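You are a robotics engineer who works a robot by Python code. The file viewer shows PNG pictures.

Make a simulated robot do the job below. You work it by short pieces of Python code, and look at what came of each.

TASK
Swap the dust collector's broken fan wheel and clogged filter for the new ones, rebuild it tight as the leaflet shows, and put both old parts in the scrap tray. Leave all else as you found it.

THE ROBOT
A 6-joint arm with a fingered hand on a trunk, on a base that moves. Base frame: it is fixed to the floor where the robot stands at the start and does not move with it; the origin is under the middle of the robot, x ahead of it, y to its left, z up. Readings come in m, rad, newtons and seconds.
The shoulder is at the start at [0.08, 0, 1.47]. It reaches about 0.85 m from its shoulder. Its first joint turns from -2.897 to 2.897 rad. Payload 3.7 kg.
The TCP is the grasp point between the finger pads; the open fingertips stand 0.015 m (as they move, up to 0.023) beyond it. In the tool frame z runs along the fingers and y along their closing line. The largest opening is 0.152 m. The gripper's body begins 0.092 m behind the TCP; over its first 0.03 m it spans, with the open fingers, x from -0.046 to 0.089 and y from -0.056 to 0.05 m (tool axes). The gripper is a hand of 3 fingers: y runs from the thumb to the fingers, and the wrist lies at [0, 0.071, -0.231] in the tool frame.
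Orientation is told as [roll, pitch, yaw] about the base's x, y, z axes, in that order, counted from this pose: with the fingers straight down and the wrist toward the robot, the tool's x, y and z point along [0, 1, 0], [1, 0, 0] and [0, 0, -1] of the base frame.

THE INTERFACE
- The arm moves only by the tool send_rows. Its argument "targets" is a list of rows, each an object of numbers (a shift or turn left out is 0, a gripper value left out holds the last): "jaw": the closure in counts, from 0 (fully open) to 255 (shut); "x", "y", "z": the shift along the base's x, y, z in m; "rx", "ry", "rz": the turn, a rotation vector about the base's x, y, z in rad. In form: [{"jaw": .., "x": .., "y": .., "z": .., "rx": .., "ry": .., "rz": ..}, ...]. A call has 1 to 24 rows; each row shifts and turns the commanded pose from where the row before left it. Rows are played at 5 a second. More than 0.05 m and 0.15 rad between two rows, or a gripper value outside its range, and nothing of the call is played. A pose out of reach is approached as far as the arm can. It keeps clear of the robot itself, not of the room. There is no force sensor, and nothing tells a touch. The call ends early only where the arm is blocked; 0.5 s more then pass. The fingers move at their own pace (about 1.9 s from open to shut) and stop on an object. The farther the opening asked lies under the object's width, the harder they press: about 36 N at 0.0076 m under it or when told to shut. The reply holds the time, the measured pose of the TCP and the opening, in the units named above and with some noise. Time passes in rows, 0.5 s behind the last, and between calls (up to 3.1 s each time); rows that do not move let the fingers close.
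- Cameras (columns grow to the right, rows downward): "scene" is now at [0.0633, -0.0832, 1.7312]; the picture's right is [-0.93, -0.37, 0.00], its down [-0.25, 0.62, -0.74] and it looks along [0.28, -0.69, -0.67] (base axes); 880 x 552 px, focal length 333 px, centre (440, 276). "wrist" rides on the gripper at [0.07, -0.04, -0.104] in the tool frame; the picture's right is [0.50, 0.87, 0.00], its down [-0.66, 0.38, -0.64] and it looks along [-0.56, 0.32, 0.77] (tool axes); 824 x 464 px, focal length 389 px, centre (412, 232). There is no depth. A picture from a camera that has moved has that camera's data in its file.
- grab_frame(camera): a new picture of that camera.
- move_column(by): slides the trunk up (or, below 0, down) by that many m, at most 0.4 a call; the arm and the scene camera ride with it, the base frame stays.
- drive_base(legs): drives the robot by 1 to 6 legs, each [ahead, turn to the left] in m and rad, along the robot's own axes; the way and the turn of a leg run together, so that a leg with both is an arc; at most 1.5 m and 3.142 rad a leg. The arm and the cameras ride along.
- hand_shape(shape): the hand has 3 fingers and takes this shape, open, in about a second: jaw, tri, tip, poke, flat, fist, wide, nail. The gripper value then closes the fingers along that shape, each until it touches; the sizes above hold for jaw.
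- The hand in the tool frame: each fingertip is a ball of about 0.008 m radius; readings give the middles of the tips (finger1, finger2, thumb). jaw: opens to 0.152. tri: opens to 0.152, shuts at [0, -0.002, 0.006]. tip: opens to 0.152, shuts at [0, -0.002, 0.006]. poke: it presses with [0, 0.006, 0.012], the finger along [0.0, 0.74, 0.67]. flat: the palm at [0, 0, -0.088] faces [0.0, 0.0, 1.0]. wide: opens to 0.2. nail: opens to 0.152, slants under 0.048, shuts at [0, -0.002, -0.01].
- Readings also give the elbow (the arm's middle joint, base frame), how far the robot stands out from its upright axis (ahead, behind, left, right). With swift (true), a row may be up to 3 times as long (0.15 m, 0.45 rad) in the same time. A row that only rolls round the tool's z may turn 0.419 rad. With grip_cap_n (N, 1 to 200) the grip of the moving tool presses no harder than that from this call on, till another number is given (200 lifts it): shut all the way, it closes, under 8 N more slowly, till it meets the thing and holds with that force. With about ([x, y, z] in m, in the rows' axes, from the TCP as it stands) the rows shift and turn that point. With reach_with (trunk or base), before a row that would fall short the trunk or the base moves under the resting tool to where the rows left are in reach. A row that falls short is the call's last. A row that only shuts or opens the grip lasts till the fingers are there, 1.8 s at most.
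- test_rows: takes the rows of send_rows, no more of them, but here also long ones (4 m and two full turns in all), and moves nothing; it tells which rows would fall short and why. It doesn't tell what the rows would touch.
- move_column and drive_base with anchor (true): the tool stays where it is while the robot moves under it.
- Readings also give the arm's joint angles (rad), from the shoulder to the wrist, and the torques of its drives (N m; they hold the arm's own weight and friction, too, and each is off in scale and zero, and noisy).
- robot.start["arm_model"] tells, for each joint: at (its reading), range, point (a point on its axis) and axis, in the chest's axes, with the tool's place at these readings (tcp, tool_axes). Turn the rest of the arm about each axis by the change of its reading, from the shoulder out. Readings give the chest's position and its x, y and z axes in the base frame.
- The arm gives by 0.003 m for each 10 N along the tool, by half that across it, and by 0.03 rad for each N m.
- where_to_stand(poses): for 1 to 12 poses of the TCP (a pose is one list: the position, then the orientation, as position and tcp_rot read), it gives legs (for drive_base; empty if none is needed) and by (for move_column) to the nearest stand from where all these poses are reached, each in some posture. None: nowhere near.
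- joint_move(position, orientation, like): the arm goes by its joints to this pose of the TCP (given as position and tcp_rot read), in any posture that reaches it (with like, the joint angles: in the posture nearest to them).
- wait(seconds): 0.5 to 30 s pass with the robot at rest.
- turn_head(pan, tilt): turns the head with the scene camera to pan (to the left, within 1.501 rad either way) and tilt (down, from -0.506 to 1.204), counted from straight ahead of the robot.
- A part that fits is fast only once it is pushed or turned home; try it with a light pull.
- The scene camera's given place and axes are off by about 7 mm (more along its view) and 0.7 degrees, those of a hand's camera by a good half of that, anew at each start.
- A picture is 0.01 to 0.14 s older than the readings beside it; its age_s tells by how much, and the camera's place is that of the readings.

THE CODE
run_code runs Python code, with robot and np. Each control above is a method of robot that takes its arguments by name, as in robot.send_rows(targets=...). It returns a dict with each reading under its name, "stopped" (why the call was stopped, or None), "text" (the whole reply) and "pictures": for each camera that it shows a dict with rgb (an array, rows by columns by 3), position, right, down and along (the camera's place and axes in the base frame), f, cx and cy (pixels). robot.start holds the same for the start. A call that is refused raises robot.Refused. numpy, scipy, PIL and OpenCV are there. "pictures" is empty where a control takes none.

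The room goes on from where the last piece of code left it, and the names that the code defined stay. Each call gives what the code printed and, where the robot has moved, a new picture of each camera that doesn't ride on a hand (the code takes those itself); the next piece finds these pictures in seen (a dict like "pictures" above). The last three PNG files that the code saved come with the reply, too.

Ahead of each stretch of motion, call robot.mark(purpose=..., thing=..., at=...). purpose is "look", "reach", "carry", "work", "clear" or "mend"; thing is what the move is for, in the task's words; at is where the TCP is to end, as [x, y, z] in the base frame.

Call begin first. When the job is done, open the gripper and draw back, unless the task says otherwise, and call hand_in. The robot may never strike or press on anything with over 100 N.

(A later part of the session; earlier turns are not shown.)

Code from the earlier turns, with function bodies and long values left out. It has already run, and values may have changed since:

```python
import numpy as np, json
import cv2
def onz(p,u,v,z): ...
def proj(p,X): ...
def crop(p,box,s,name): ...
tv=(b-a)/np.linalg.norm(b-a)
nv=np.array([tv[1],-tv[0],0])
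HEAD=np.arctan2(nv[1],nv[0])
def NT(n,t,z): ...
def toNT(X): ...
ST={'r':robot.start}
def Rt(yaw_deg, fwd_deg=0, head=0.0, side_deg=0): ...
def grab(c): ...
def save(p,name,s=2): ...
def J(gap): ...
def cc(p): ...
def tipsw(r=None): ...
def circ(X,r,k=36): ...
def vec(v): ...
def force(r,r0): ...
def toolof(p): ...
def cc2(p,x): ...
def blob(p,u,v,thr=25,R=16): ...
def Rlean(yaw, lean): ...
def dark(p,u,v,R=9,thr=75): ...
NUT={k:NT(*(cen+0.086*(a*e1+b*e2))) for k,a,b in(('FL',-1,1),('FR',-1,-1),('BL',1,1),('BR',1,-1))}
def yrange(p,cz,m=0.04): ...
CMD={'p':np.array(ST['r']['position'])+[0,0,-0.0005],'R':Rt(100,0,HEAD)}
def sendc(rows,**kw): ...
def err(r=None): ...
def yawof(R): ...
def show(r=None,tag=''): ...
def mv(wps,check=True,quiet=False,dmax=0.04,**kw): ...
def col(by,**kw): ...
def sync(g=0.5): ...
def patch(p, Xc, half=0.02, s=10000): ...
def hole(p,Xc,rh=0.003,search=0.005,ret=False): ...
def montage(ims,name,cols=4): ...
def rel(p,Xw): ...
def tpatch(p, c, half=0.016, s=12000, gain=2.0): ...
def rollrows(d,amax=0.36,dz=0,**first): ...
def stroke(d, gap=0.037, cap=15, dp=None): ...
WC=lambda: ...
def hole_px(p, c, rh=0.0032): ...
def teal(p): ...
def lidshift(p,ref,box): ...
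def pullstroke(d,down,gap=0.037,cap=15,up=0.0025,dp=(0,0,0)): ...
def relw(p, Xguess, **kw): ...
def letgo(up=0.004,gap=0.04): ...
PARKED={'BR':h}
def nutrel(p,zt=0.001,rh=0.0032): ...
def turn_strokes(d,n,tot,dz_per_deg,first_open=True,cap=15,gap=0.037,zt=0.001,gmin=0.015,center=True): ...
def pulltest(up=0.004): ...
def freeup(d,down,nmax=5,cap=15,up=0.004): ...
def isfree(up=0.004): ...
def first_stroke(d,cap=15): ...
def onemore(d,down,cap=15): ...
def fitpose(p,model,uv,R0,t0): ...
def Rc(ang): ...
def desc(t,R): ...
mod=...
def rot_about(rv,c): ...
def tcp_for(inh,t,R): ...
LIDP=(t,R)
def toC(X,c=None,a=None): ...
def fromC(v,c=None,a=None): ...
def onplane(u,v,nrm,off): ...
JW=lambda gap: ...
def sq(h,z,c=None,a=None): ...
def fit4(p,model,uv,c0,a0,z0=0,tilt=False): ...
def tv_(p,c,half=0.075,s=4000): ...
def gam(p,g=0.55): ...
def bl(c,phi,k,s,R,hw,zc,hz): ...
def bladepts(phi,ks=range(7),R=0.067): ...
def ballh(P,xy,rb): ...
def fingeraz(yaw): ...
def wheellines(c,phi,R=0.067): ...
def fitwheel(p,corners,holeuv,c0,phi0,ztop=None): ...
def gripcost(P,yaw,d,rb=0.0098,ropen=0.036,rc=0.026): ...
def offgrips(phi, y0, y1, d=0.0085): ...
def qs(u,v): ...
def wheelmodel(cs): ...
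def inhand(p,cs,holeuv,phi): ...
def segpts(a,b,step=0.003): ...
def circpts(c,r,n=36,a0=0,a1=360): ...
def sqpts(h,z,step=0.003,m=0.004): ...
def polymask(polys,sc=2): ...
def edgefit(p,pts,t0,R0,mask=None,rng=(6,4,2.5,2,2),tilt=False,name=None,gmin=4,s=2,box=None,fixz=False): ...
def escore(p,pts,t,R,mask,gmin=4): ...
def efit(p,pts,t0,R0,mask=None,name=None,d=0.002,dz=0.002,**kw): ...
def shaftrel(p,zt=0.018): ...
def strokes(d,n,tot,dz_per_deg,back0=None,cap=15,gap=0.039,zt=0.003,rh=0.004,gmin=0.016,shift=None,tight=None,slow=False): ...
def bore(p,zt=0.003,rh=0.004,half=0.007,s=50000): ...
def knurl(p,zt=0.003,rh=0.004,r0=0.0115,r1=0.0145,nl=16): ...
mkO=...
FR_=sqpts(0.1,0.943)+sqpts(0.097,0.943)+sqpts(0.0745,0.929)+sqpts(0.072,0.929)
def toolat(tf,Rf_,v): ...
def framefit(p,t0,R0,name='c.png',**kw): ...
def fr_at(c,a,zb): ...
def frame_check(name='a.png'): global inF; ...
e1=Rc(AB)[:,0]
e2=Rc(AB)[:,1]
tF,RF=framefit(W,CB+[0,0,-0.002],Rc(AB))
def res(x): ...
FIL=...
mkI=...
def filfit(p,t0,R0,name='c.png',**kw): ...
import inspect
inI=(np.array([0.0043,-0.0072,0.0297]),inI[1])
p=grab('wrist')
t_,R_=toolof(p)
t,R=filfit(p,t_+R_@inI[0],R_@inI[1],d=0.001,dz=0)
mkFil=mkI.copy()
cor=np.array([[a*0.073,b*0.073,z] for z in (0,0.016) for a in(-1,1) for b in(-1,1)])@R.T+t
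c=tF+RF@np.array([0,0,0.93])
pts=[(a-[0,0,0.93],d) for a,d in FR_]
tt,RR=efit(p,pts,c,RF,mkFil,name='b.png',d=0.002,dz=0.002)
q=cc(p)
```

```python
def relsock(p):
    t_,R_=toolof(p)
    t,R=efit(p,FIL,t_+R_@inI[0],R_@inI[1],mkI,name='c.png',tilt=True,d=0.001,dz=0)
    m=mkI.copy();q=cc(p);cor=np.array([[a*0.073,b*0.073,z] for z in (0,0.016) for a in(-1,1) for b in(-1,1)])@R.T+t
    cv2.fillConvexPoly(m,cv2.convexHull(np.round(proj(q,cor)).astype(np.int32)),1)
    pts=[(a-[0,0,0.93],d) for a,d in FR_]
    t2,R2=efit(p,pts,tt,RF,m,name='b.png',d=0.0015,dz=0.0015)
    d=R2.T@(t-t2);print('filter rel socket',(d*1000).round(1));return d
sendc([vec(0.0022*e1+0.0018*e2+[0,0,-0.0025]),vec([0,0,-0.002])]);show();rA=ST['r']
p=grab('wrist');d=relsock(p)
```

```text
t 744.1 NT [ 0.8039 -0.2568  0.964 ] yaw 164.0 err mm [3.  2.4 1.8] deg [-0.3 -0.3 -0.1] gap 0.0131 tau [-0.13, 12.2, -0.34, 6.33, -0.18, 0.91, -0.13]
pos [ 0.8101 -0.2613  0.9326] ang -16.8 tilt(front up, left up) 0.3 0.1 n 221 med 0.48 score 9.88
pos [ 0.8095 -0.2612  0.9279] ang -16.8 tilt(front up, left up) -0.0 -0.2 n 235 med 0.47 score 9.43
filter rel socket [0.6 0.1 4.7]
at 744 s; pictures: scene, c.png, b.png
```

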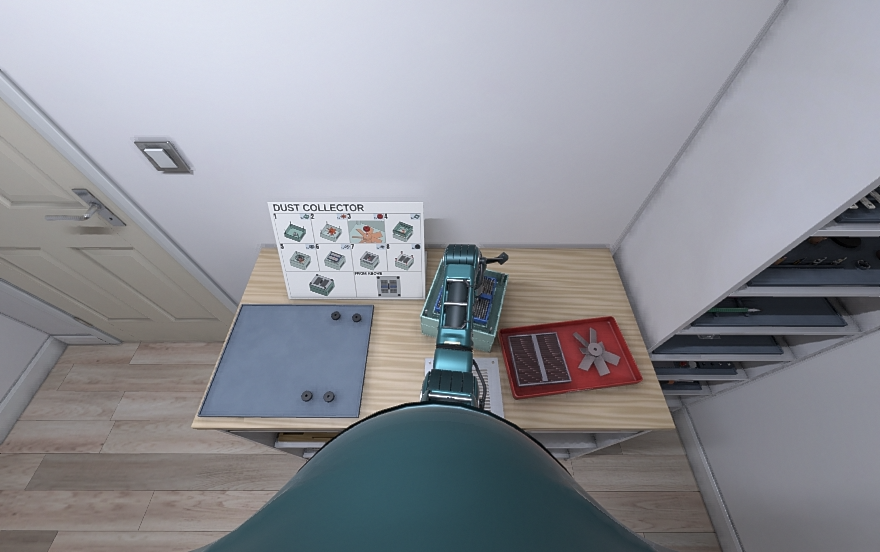

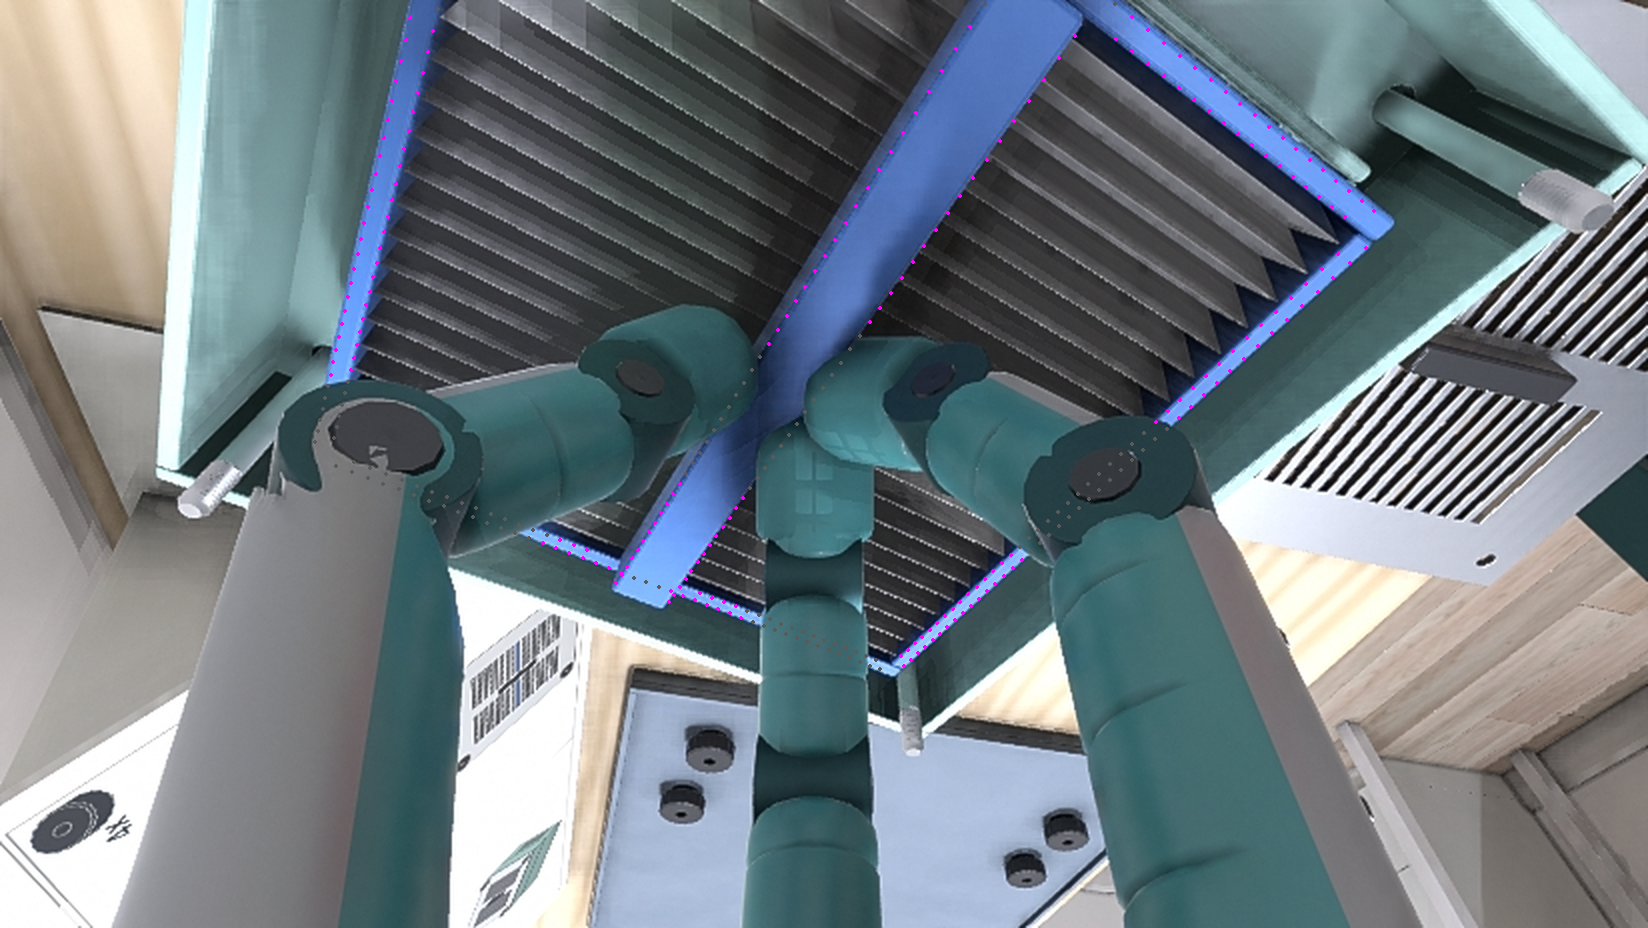

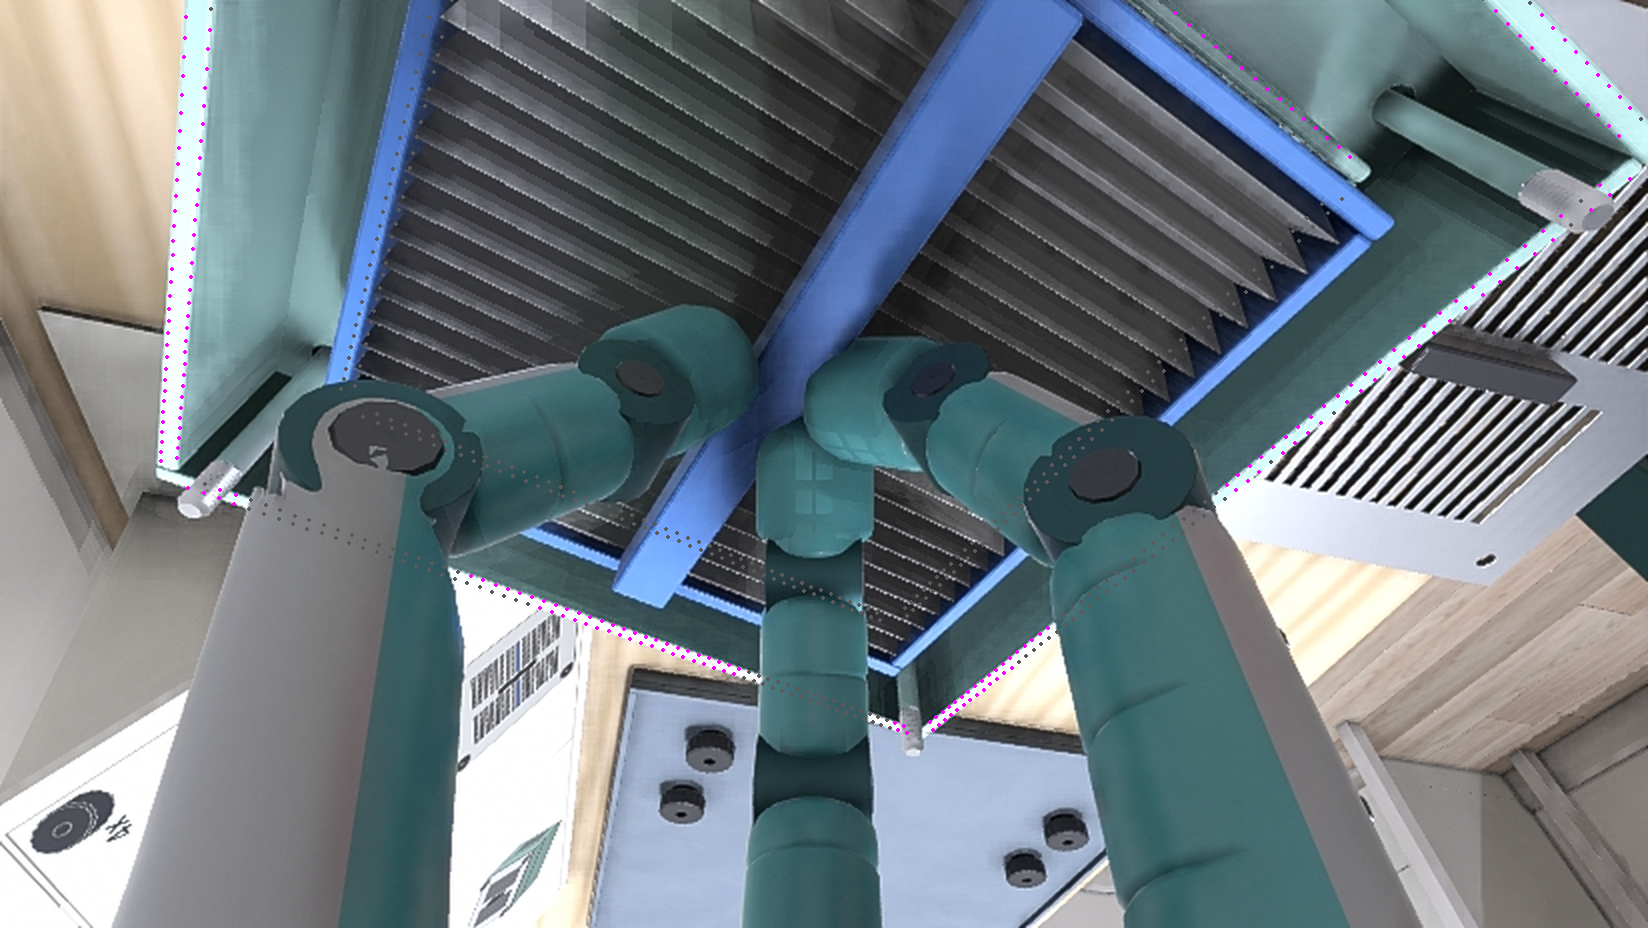

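```python
r=sendc([vec(-0.0005*e1+[0,0,-0.003]),vec([0,0,-0.003]),vec([0,0,-0.003])]);show();F=force(r,rA);print(F.round(1))
for i in range(4):
    if F[2]<-2.5 or np.hypot(F[0],F[1])>5: break
    r=sendc([vec([0,0,-0.003])]*(2 if i==0 else 1));show();F=force(r,rA);print(F.round(1))
p=grab('wrist');d=relsock(p)
```

```text
t 745.1 NT [ 0.8038 -0.2575  0.9533] yaw 164.1 err mm [3.4 1.5 0.1] deg [-0.1 -0.2 -0. ] gap 0.0131 tau [-0.42, 12.08, -0.37, 6.42, -0.18, 0.91, -0.14]
[-0.1  0.1  0.2]
 t 746.0 NT [ 0.8027 -0.2565  0.9479] yaw 164.1 err mm [2.3 2.5 0.7] deg [-0.2 -0.2 -0. ] gap 0.0131 tau [-0.14, 12.39, -0.37, 6.27, -0.17, 0.94, -0.12]
[ 0.2  0.  -0.2]
 t 746.4 NT [ 0.8033 -0.257   0.9468] yaw 164.0 err mm [2.9 2.  2.6] deg [-0.1 -0.3 -0.1] gap 0.0132 tau [0.21, 10.38, -0.33, 5.6, -0.07, 0.44, -0.19]
[-1.7  0.3 -1.3]
 t 746.8 NT [ 0.8033 -0.2569  0.9466] yaw 164.0 err mm [2.9 2.1 5.4] deg [-0.1 -0.4 -0.1] gap 0.0131 tau [0.13, 9.74, -0.33, 3.72, -0.15, 0.52, -0.16]
[ 0.7 -0.4 -7.5]
pos [ 0.8094 -0.2628  0.9171] ang -16.7 tilt(front up, left up) -0.7 -0.1 n 210 med 0.49 score 9.22
pos [ 0.8098 -0.2629  0.9287] ang -16.7 tilt(front up, left up) -0.0 -0.2 n 226 med 0.49 score 9.64
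filter rel socket [ -0.4  -0.  -11.5]
at 747 s; pictures: scene, c.png, b.png
```

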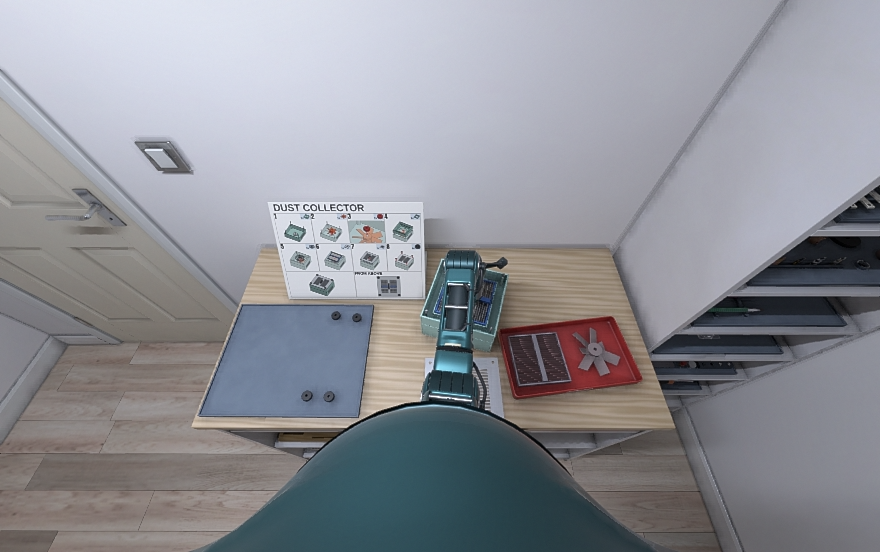

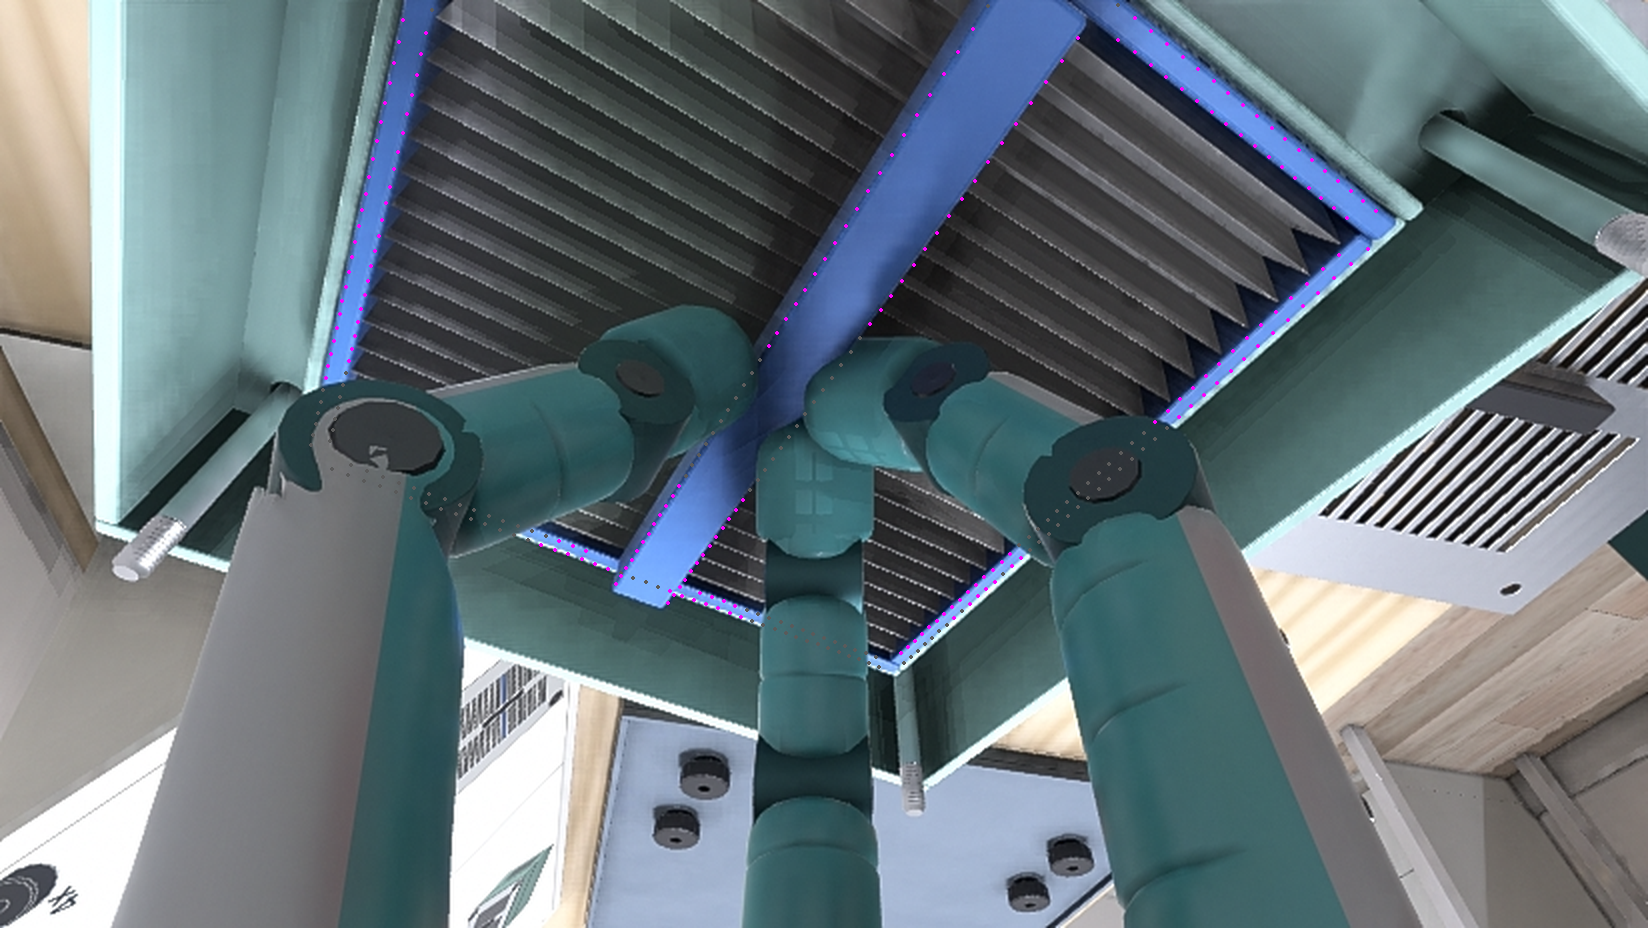

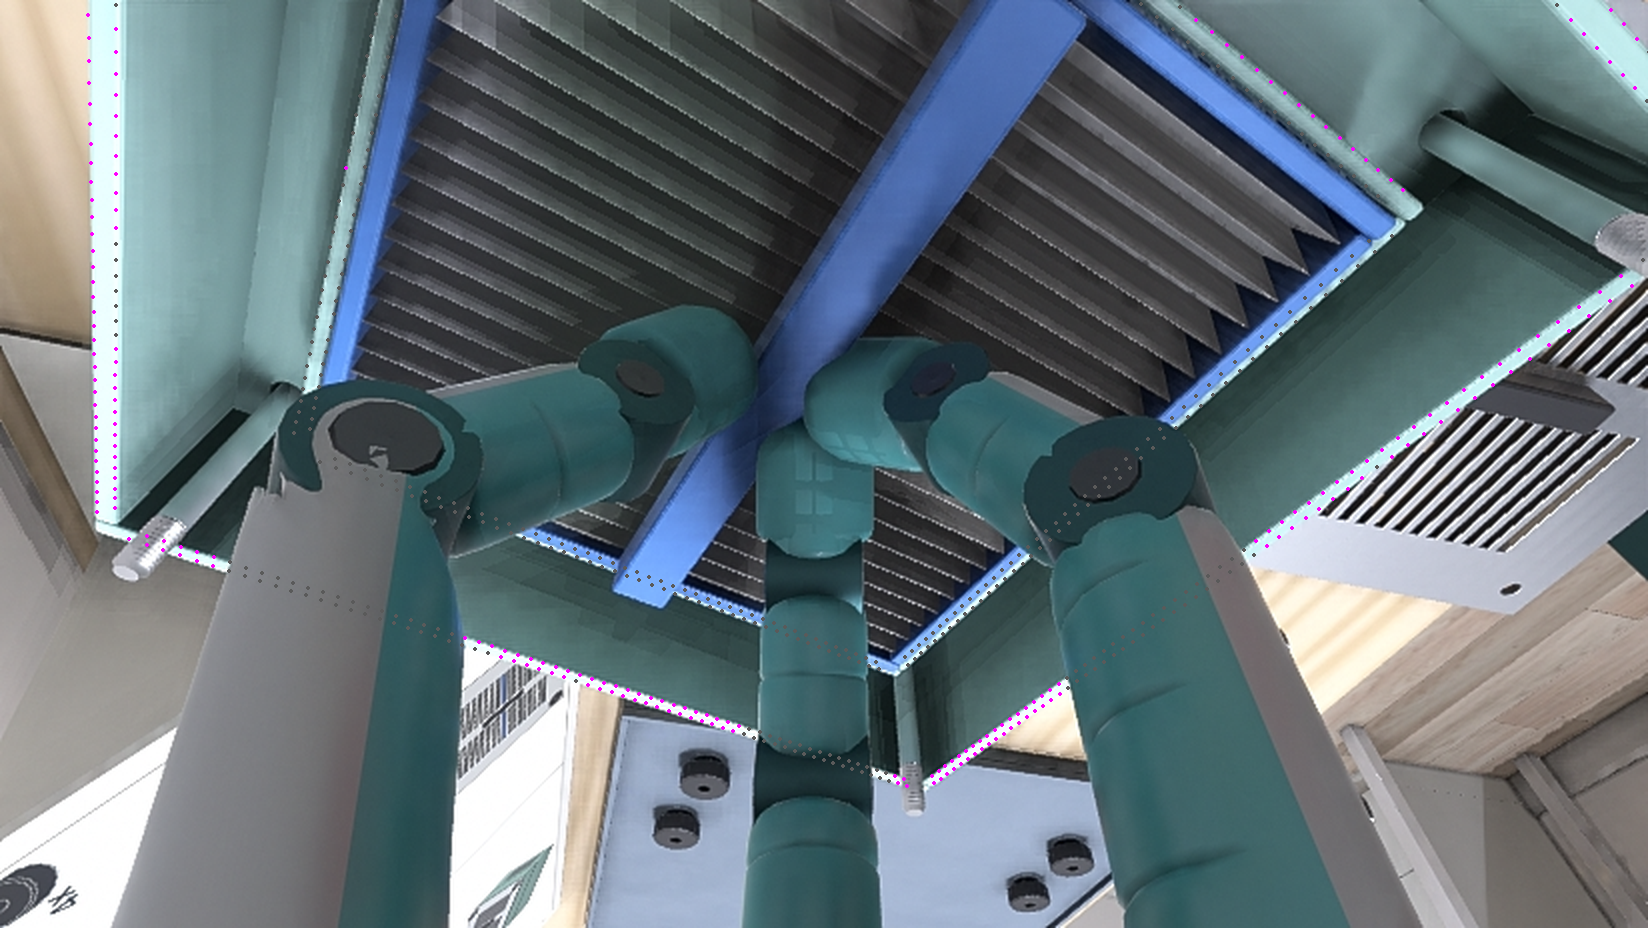

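```python
print(mod);print(LIDP)
cz=ST['r']['chest position'][2];print(cz)
for P in [NT(0.574,-0.243,0.852),NT(0.574,-0.243,0.92),NT(0.60,-0.245,0.99),NT(0.81,-0.256,0.99),NT(0.81,-0.256,0.962)]:
    print(toNT(P),yrange(P,cz))
print(Rt(90,0,HEAD).T@nv,Rt(90,0,HEAD).T@tv)
print(NUT,PARKED)
```

```text
[[-0.086, 0.086, 0], [0.086, 0.086, 0], [0.086, -0.086, 0], [0.0985, 0.0985, 0], [0.0985, -0.0985, 0], [0.0665, 0.009, 0], [-0.0665, 0.009, 0], [-0.0665, 0.0675, 0]]
(array([ 0.4673, -0.4163,  0.8325]), array([[ 0.9542,  0.2993,  0.001 ],
       [-0.2991,  0.9537, -0.0306],
       [-0.0101,  0.0289,  0.9995]]))
1.47
[ 0.574 -0.243  0.852] (48, 162, 114)
[ 0.574 -0.243  0.92 ] (72, 162, 90)
[ 0.6   -0.245  0.99 ] (90, 159, 69)
[ 0.81  -0.256  0.99 ] (48, 162, 114)
[ 0.81  -0.256  0.962] (60, 162, 102)
[-1.  0.  0.] [0. 1. 0.]
{'FL': array([ 0.6681, -0.3819,  0.9599]), 'FR': array([ 0.5702, -0.5245,  0.9599]), 'BL': array([ 0.8095, -0.4809,  0.9599]), 'BR': array([ 0.7085, -0.6213,  0.9599])} {'BR': array([ 0.7915, -0.1372,  0.851 ]), 'BL': array([ 0.7654, -0.1937,  0.851 ]), 'FL': array([ 0.5836, -0.035 ,  0.851 ]), 'FR': array([ 0.565 , -0.0892,  0.851 ])}
at 747 s; pictures: none, as the robot has not moved
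```

```python
robot.mark(purpose='clear',thing='new filter',at=list(map(float,CMD['p']+[0,0,0.045])))
r=letgo(0.0045,0.036);show()
if r['finger_gap']<0.025: r=sendc([dict(jaw=J(0.042))]);show()
mv([dict(p=CMD['p']+[0,0,0.012]),dict(p=CMD['p']+NT(-0.008,0,0.045))])
p=grab('wrist');save(p,'a.png');pFil=p
G=NT(0.574,-0.243,0.852)
robot.mark(purpose='reach',thing='lid',at=list(map(float,G)))
mv([dict(p=NT(0.66,-0.247,0.988),R=Rt(122,0,HEAD),jaw=J(0.04)),dict(p=NT(0.60,-0.244,0.95),R=Rt(102,0,HEAD)),dict(p=NT(0.571,-0.243,0.892),R=Rt(90.7,0,HEAD))],dmax=0.035)
p=grab('wrist')
LID=sqpts(0.0985,0)+sum([circpts([a*0.086,b*0.086,0],0.0045,12) for a in(-1,1) for b in(-1,1)],[])
tL,RL=efit(p,LID,NT(0.574,-0.25,0.836),Rc(0.7),mkO,name='b.png',d=0.003,dz=0.002)
```

```text
t 748.5 NT [ 0.8031 -0.2572  0.9472] yaw 164.0 err mm [2.7 1.8 1.5] deg [-0.  -0.2 -0.1] gap 0.0401 tau [0.78, 11.79, -0.32, 5.35, -0.2, 0.83, -0.32]
 t 749.9 NT [ 0.7946 -0.2565  0.9923] yaw 164.0 err mm [2.2 2.5 1.6] deg [-0.  -0.2 -0.1] gap 0.0356 tau [0.43, 12.54, -0.19, 5.94, -0.02, 0.88, -0.2]
 t 752.6 NT [ 0.5756 -0.2441  0.8914] yaw 90.4 err mm [ 4.6 -1.1 -0.6] deg [-0.2 -0.1 -0.3] gap 0.0392 tau [-0.41, 5.31, -0.18, 5.34, -0.5, 0.32, -0.14]
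pos [ 0.5717 -0.252   0.8354] ang 0.4 tilt(front up, left up) -0.0 0.0 n 121 med 0.01 score 8.15
at 753 s; pictures: scene, a.png, b.png
```

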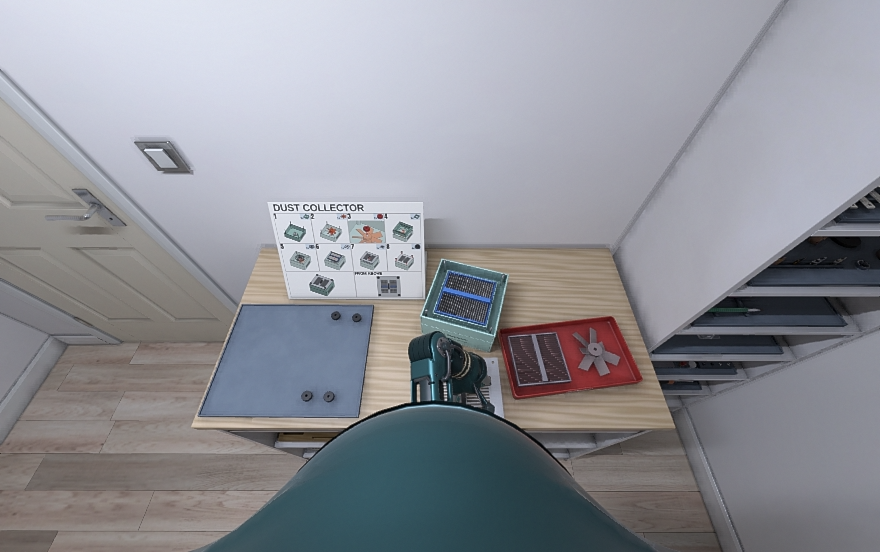

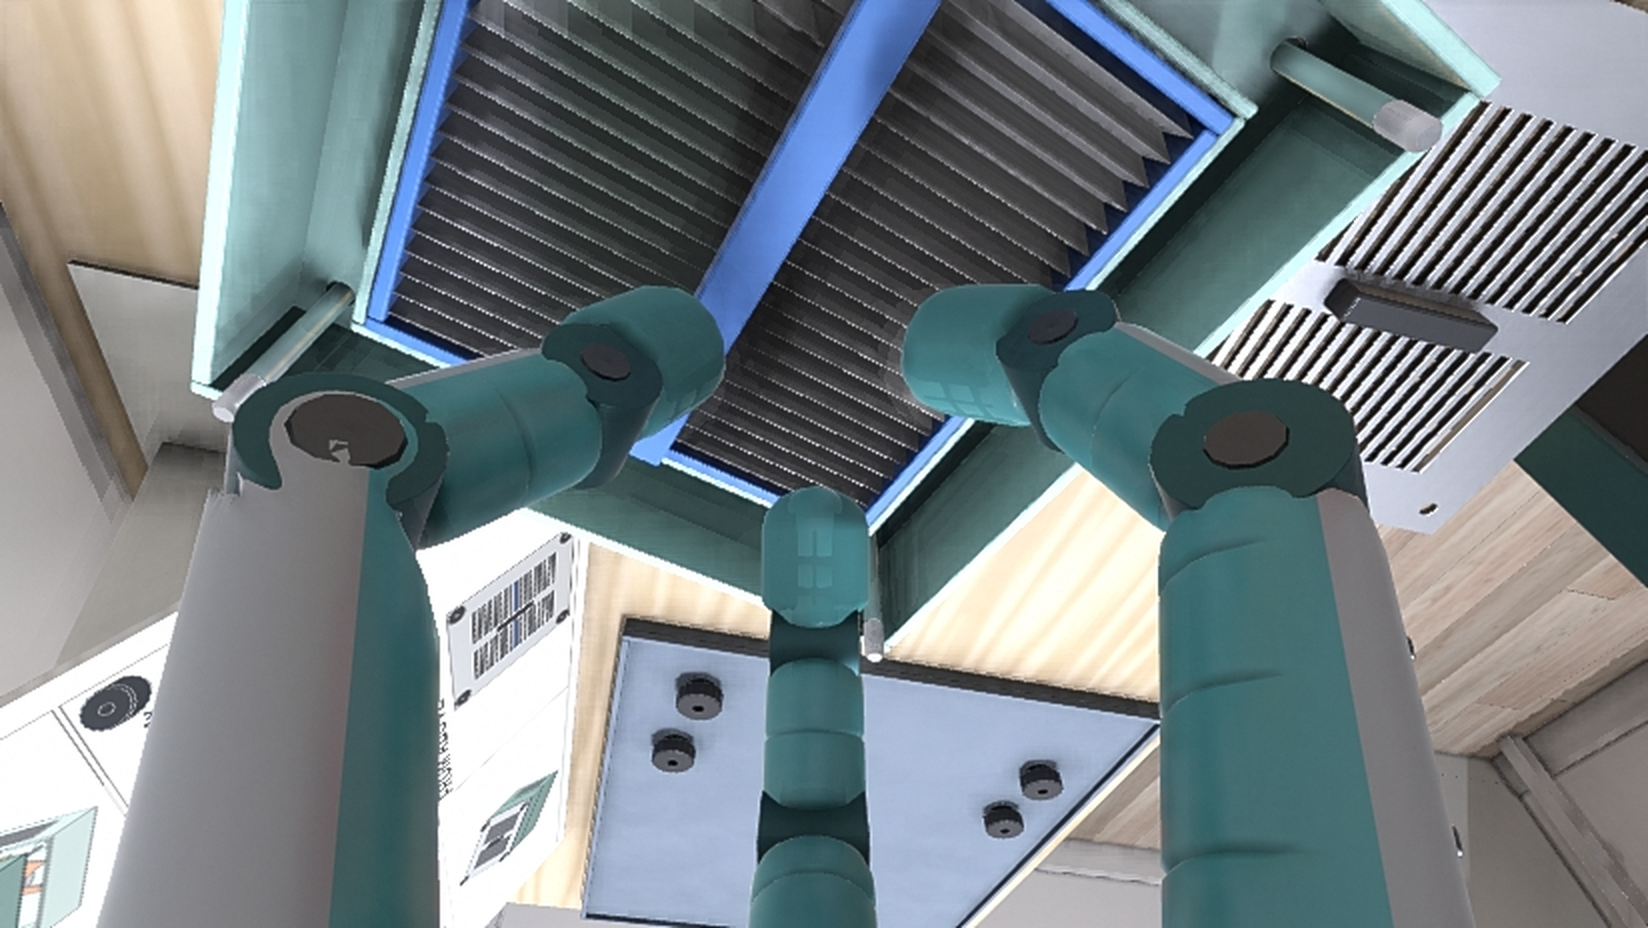

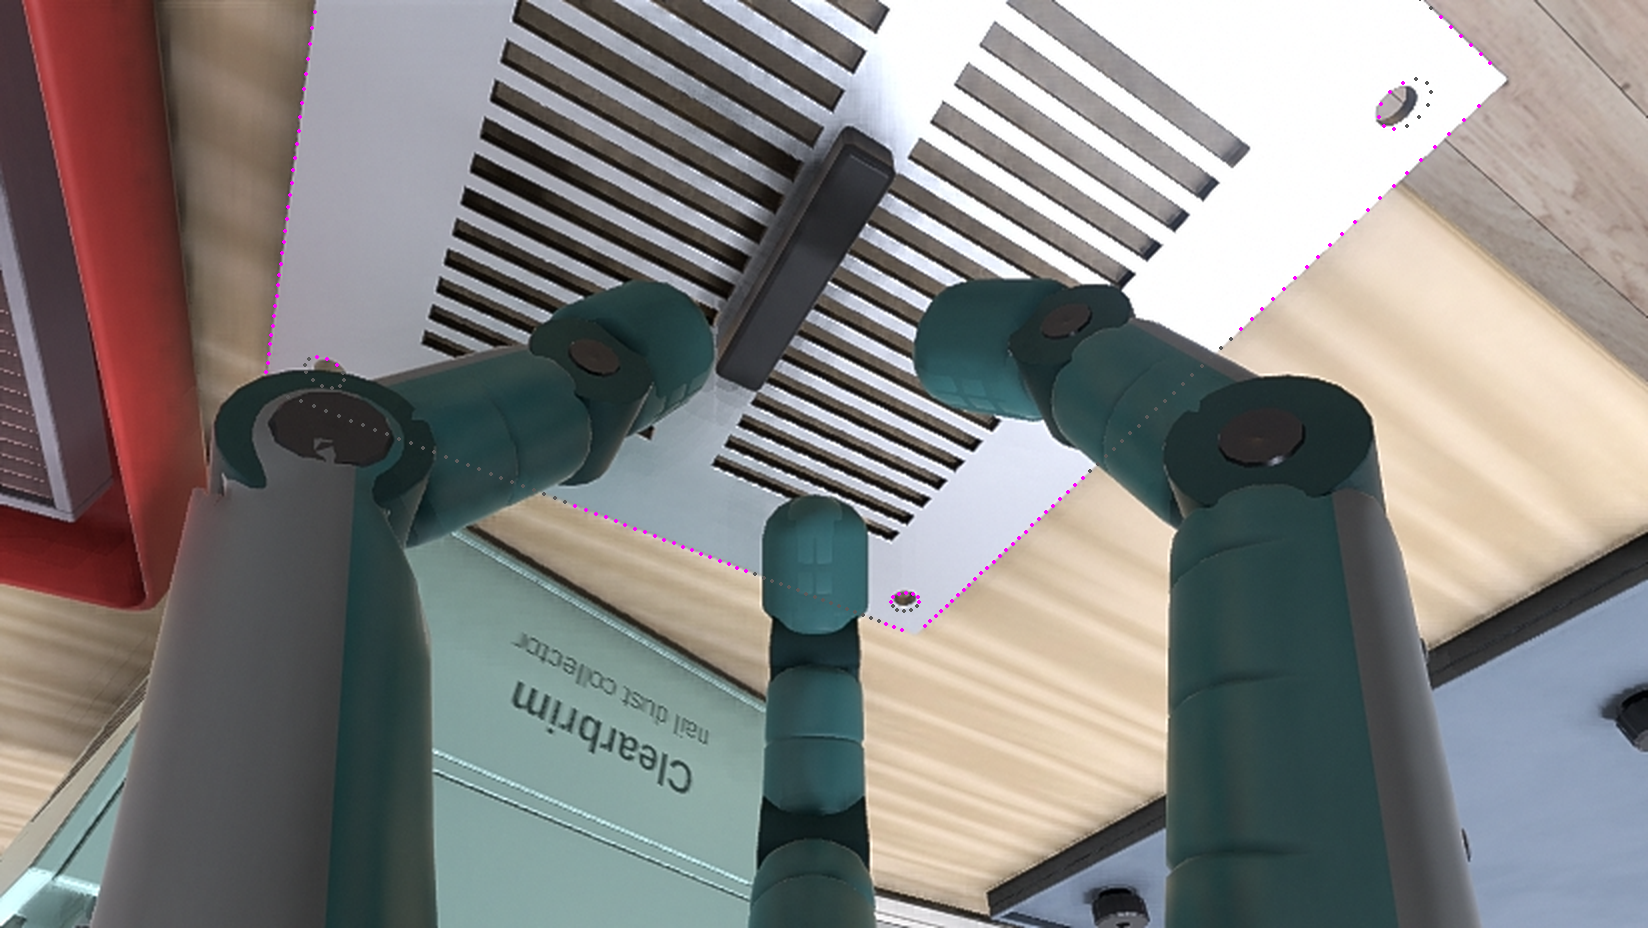

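```python
LID=sqpts(0.100,0)+sum([circpts([a*0.086,b*0.086,0],0.0038,12) for a in(-1,1) for b in(-1,1)],[])
tL,RL=efit(p,LID,tL-[0,0,0.002],RL,mkO,name='b.png',d=0.002,dz=0.002)
q=cc(p)
for nm,uv in dict(hFL=(1396,105),hBL=(904,599),hFLa=(1376,112),hFLb=(1417,98)).items():
    X=onz(q,*(np.array(uv)/2),tL[2]);print(nm,(RL.T@(X-tL)*1000).round(1))
for nm,uv in dict(h1=(849,143),h2=(893,176),h3=(722,372),h4=(757,389)).items():
    X=onz(q,*(np.array(uv)/2),tL[2]+0.014);print(nm,(RL.T@(X-tL)*1000).round(1))
t_,R_=toolof(p);print('tool rel lid',(RL.T@(t_-tL)*1000).round(1))
crop(p,(340,40,480,210),6,'a.png');crop(p,(670,20,770,90),10,'c.png')
```

```text
pos [ 0.5727 -0.2514  0.8331] ang 0.5 tilt(front up, left up) -0.0 0.0 n 133 med 0.01 score 9.68
hFL [-86.3  85.9   0. ]
hBL [86.4 86.1  0. ]
hFLa [-83.5  83.7   0. ]
hFLb [-89.2  88.2   0. ]
h1 [-30.1  -5.5  14. ]
h2 [-29.1   4.9  14. ]
h3 [27.7 -4.2 14. ]
h4 [27.9  4.8 14. ]
tool rel lid [ 2.3  6.3 59. ]
at 753 s; pictures: b.png, a.png, c.png
```

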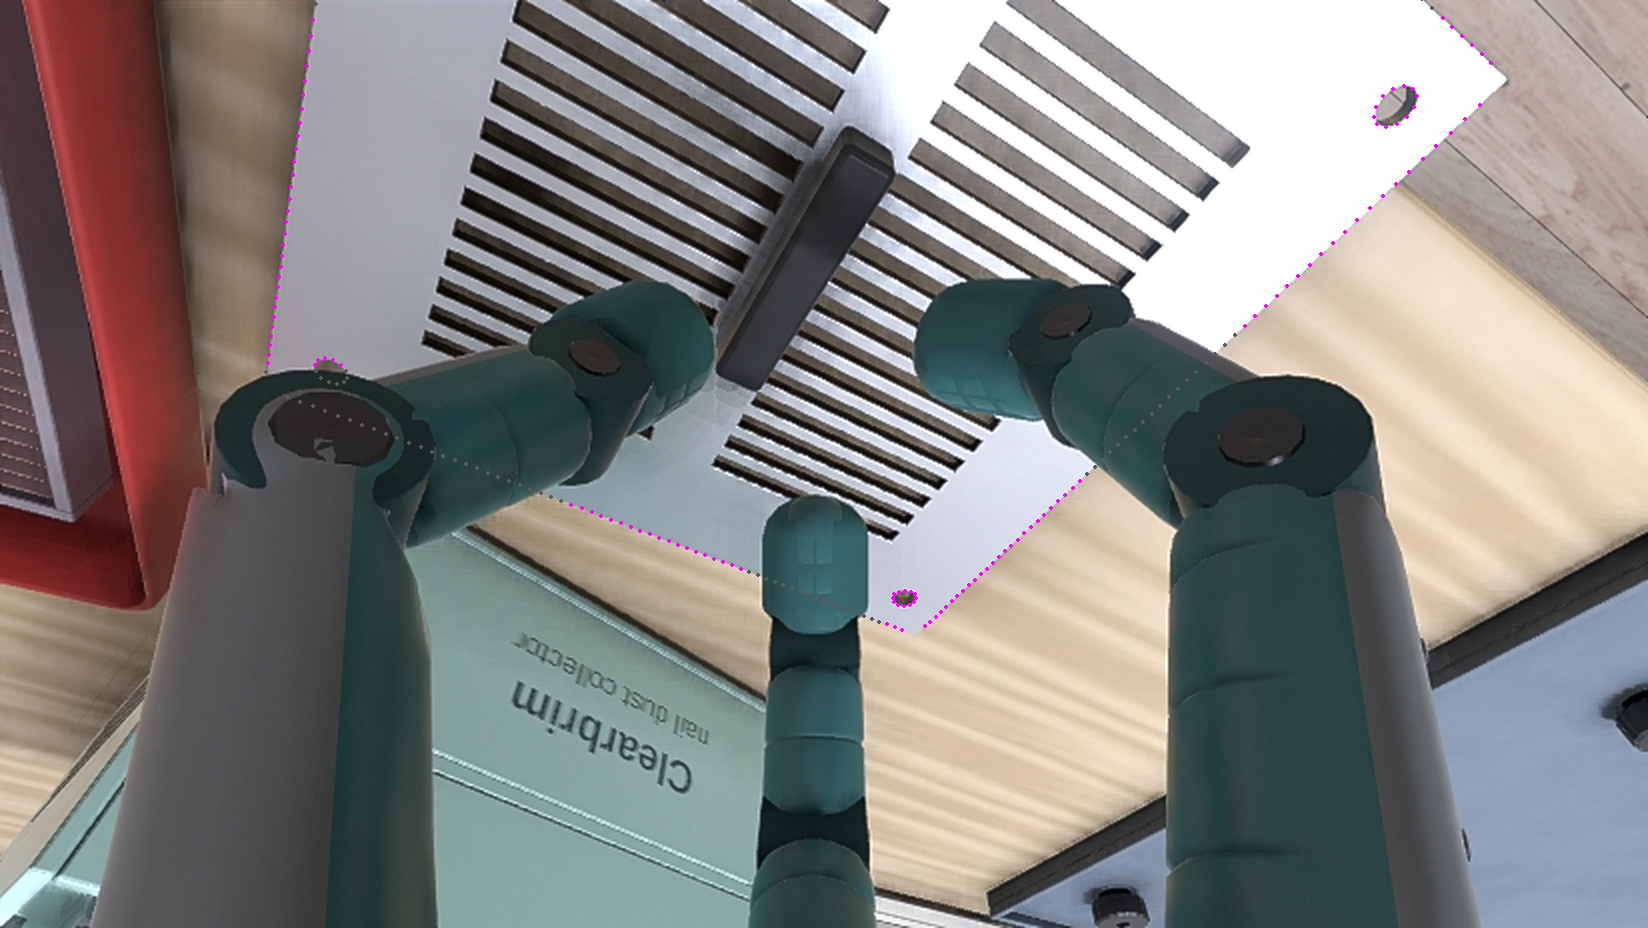

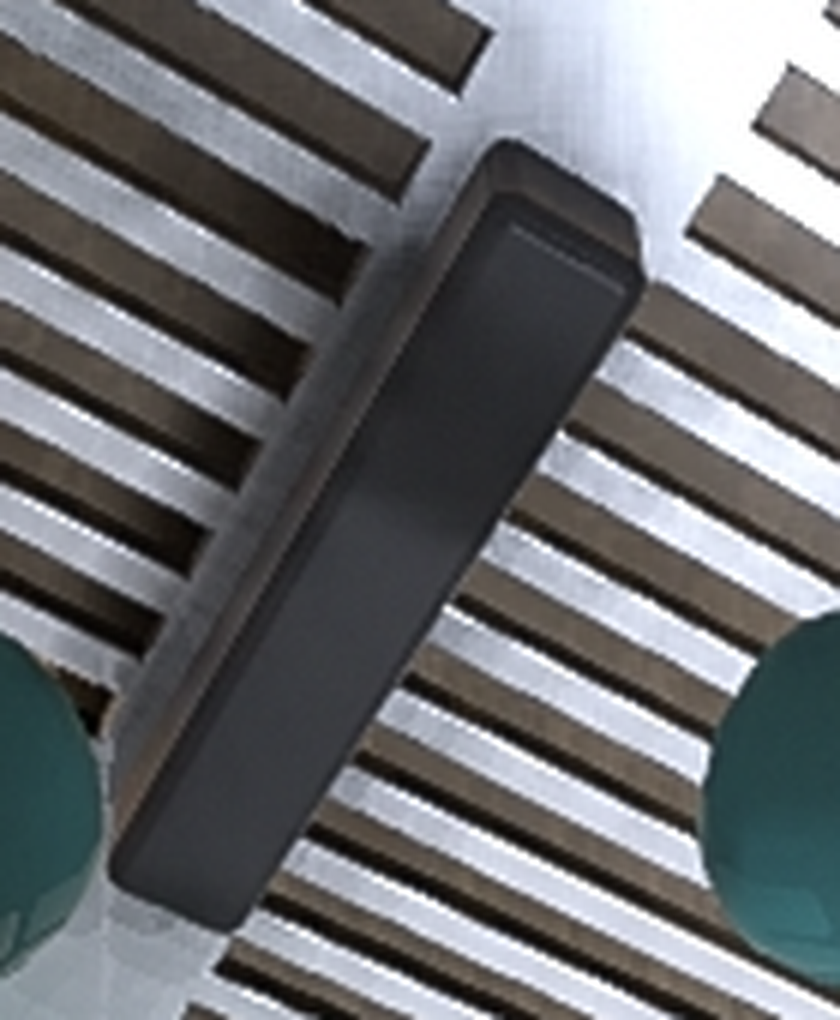

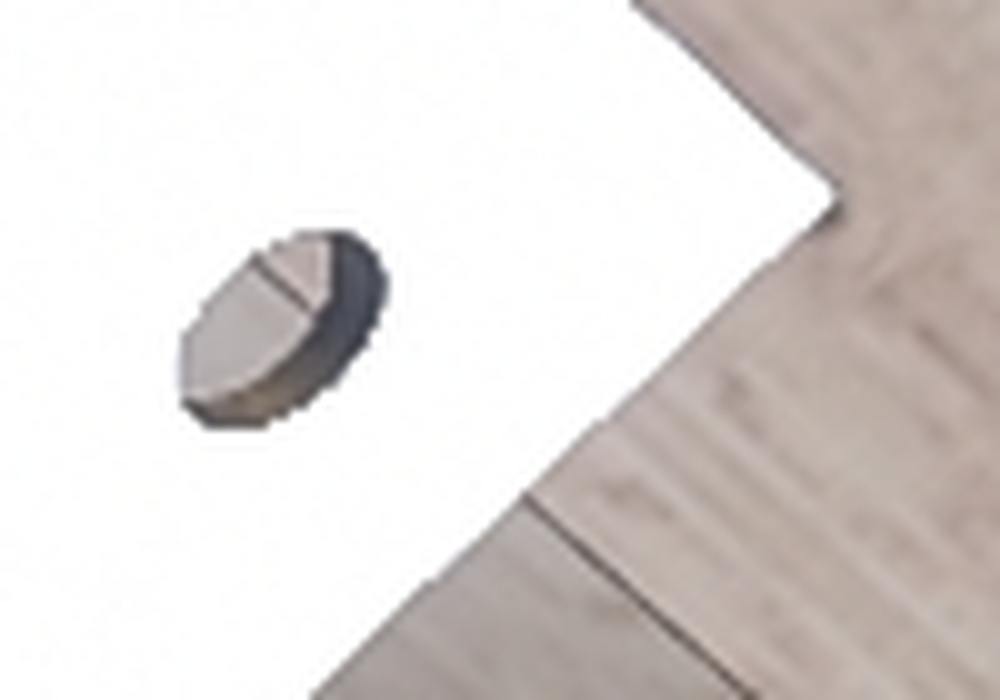

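```python
mv([dict(p=CMD['p']+NT(-0.0012,0.0005,-0.032),d=0.012),dict(p=CMD['p']+NT(-0.0012,0.0005,-0.037),jaw=J(0.032))]);rA=ST['r']
for i in range(3):
    r=sendc([vec([0,0,-0.003 if i==0 else -0.002])]);show();F=force(r,rA);print(F.round(1))
    if F[2]<-1.5 or err()[0][2]>2.0: break
p=grab('wrist');tL,RL=efit(p,LID,tL,RL,mkO,name='b.png',d=0.002,dz=0.002)
t_,R_=toolof(p);print('tool rel lid',(RL.T@(t_-tL)*1000).round(1))
```

```text
t 753.8 NT [ 0.5754 -0.2418  0.8535] yaw 90.5 err mm [ 5.6  0.7 -1.5] deg [-0.3  0.1 -0.2] gap 0.0326 tau [-0.42, 4.82, -0.41, 5.56, -0.35, 0.21, -0.16]
 t 754.5 NT [ 0.5734 -0.2409  0.8513] yaw 90.5 err mm [ 3.6  1.6 -0.7] deg [-0.3  0.1 -0.2] gap 0.0335 tau [0.14, 5.13, -0.35, 5.34, -0.55, 0.27, -0.14]
[ 0.3 -1.2 -0.9]
 t 755.1 NT [ 0.573  -0.2411  0.8485] yaw 90.5 err mm [ 3.2  1.4 -1.5] deg [-0.3  0.1 -0.2] gap 0.0335 tau [-0.06, 4.91, -0.24, 5.18, -0.5, 0.23, -0.17]
[ 0.1 -1.  -1.1]
 t 755.3 NT [ 0.5731 -0.241   0.8483] yaw 90.5 err mm [3.3 1.5 0.3] deg [-0.3 -0.  -0.2] gap 0.0338 tau [0.0, 4.38, -0.33, 4.43, -0.45, 0.34, -0.08]
[ 0.8 -1.8 -4.7]
pos [ 0.5716 -0.2465  0.8335] ang 0.3 tilt(front up, left up) -0.0 0.0 n 141 med 0.23 score 8.88
tool rel lid [ 1.   5.5 15.5]
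at 755 s; pictures: scene, b.png
```

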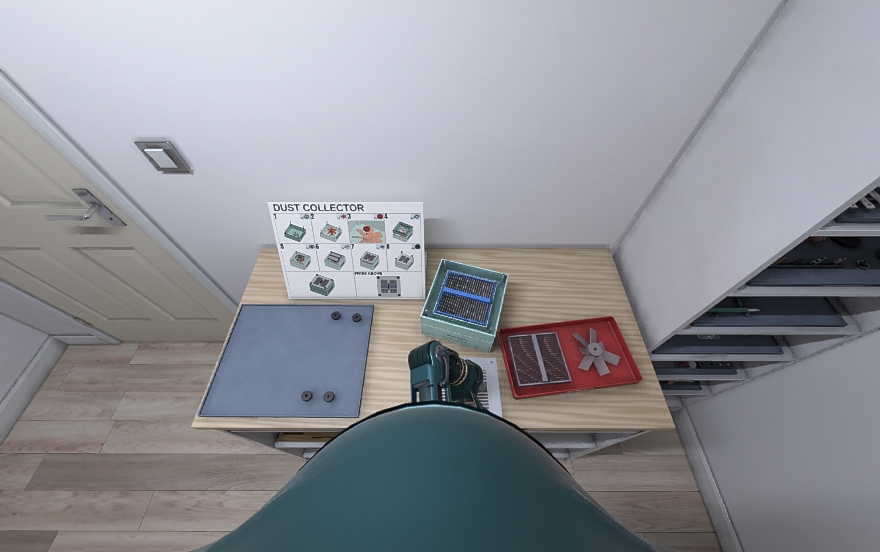

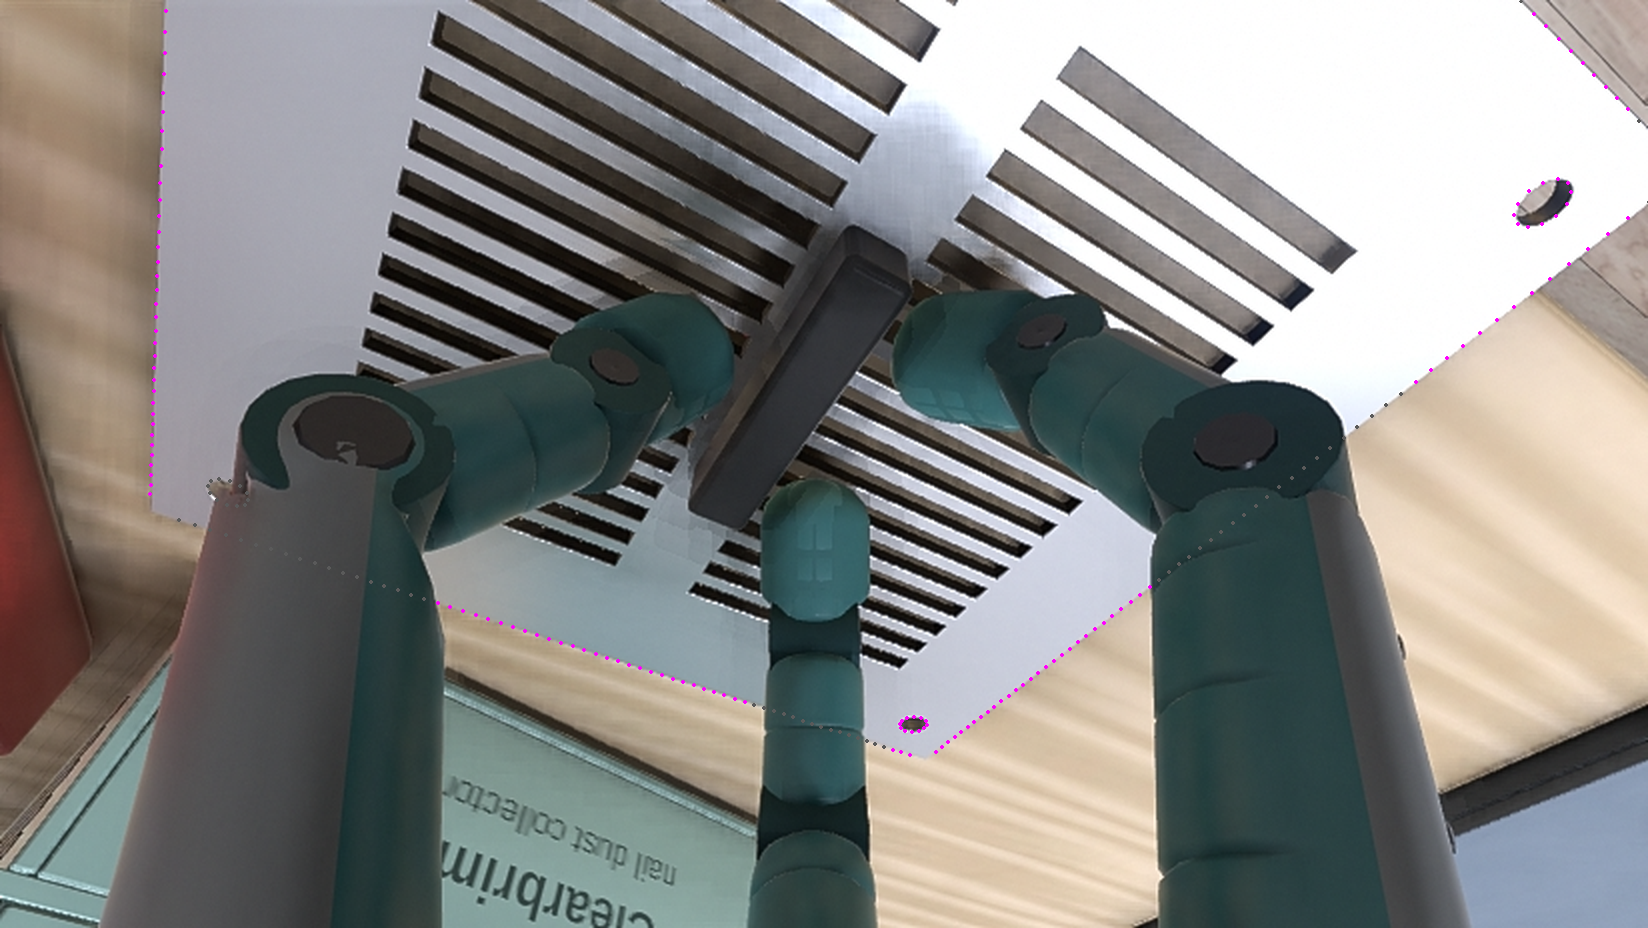

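```python
r=sendc([dict(z=0.0015),dict(jaw=255)],grip_cap_n=12);show();print(force(r,rA).round(1))
p=grab('wrist')
def lidfit(p,t0,R0,name='b.png',**kw):
    t,R=efit(p,LID,t0,R0,mkI,name=name,tilt=True,**kw);t_,R_=toolof(p);print('   in hand',(R_.T@(t-t_)).round(4));return t,R
tL,RL=lidfit(p,tL,RL)
```

```text
t 756.6 NT [ 0.5739 -0.2408  0.8493] yaw 90.5 err mm [ 4.1  1.7 -0.2] deg [-0.4  0.1 -0.2] gap 0.0241 tau [0.2, 4.33, -0.4, 5.5, -0.54, 0.22, -0.17]
[-0.  -1.1 -0.7]
pos [ 0.5719 -0.2464  0.8342] ang 0.4 tilt(front up, left up) 0.2 -0.0 n 148 med 0.05 score 8.89
   in hand [ 0.0006 -0.0056  0.0142]
at 757 s; pictures: scene, b.png
```

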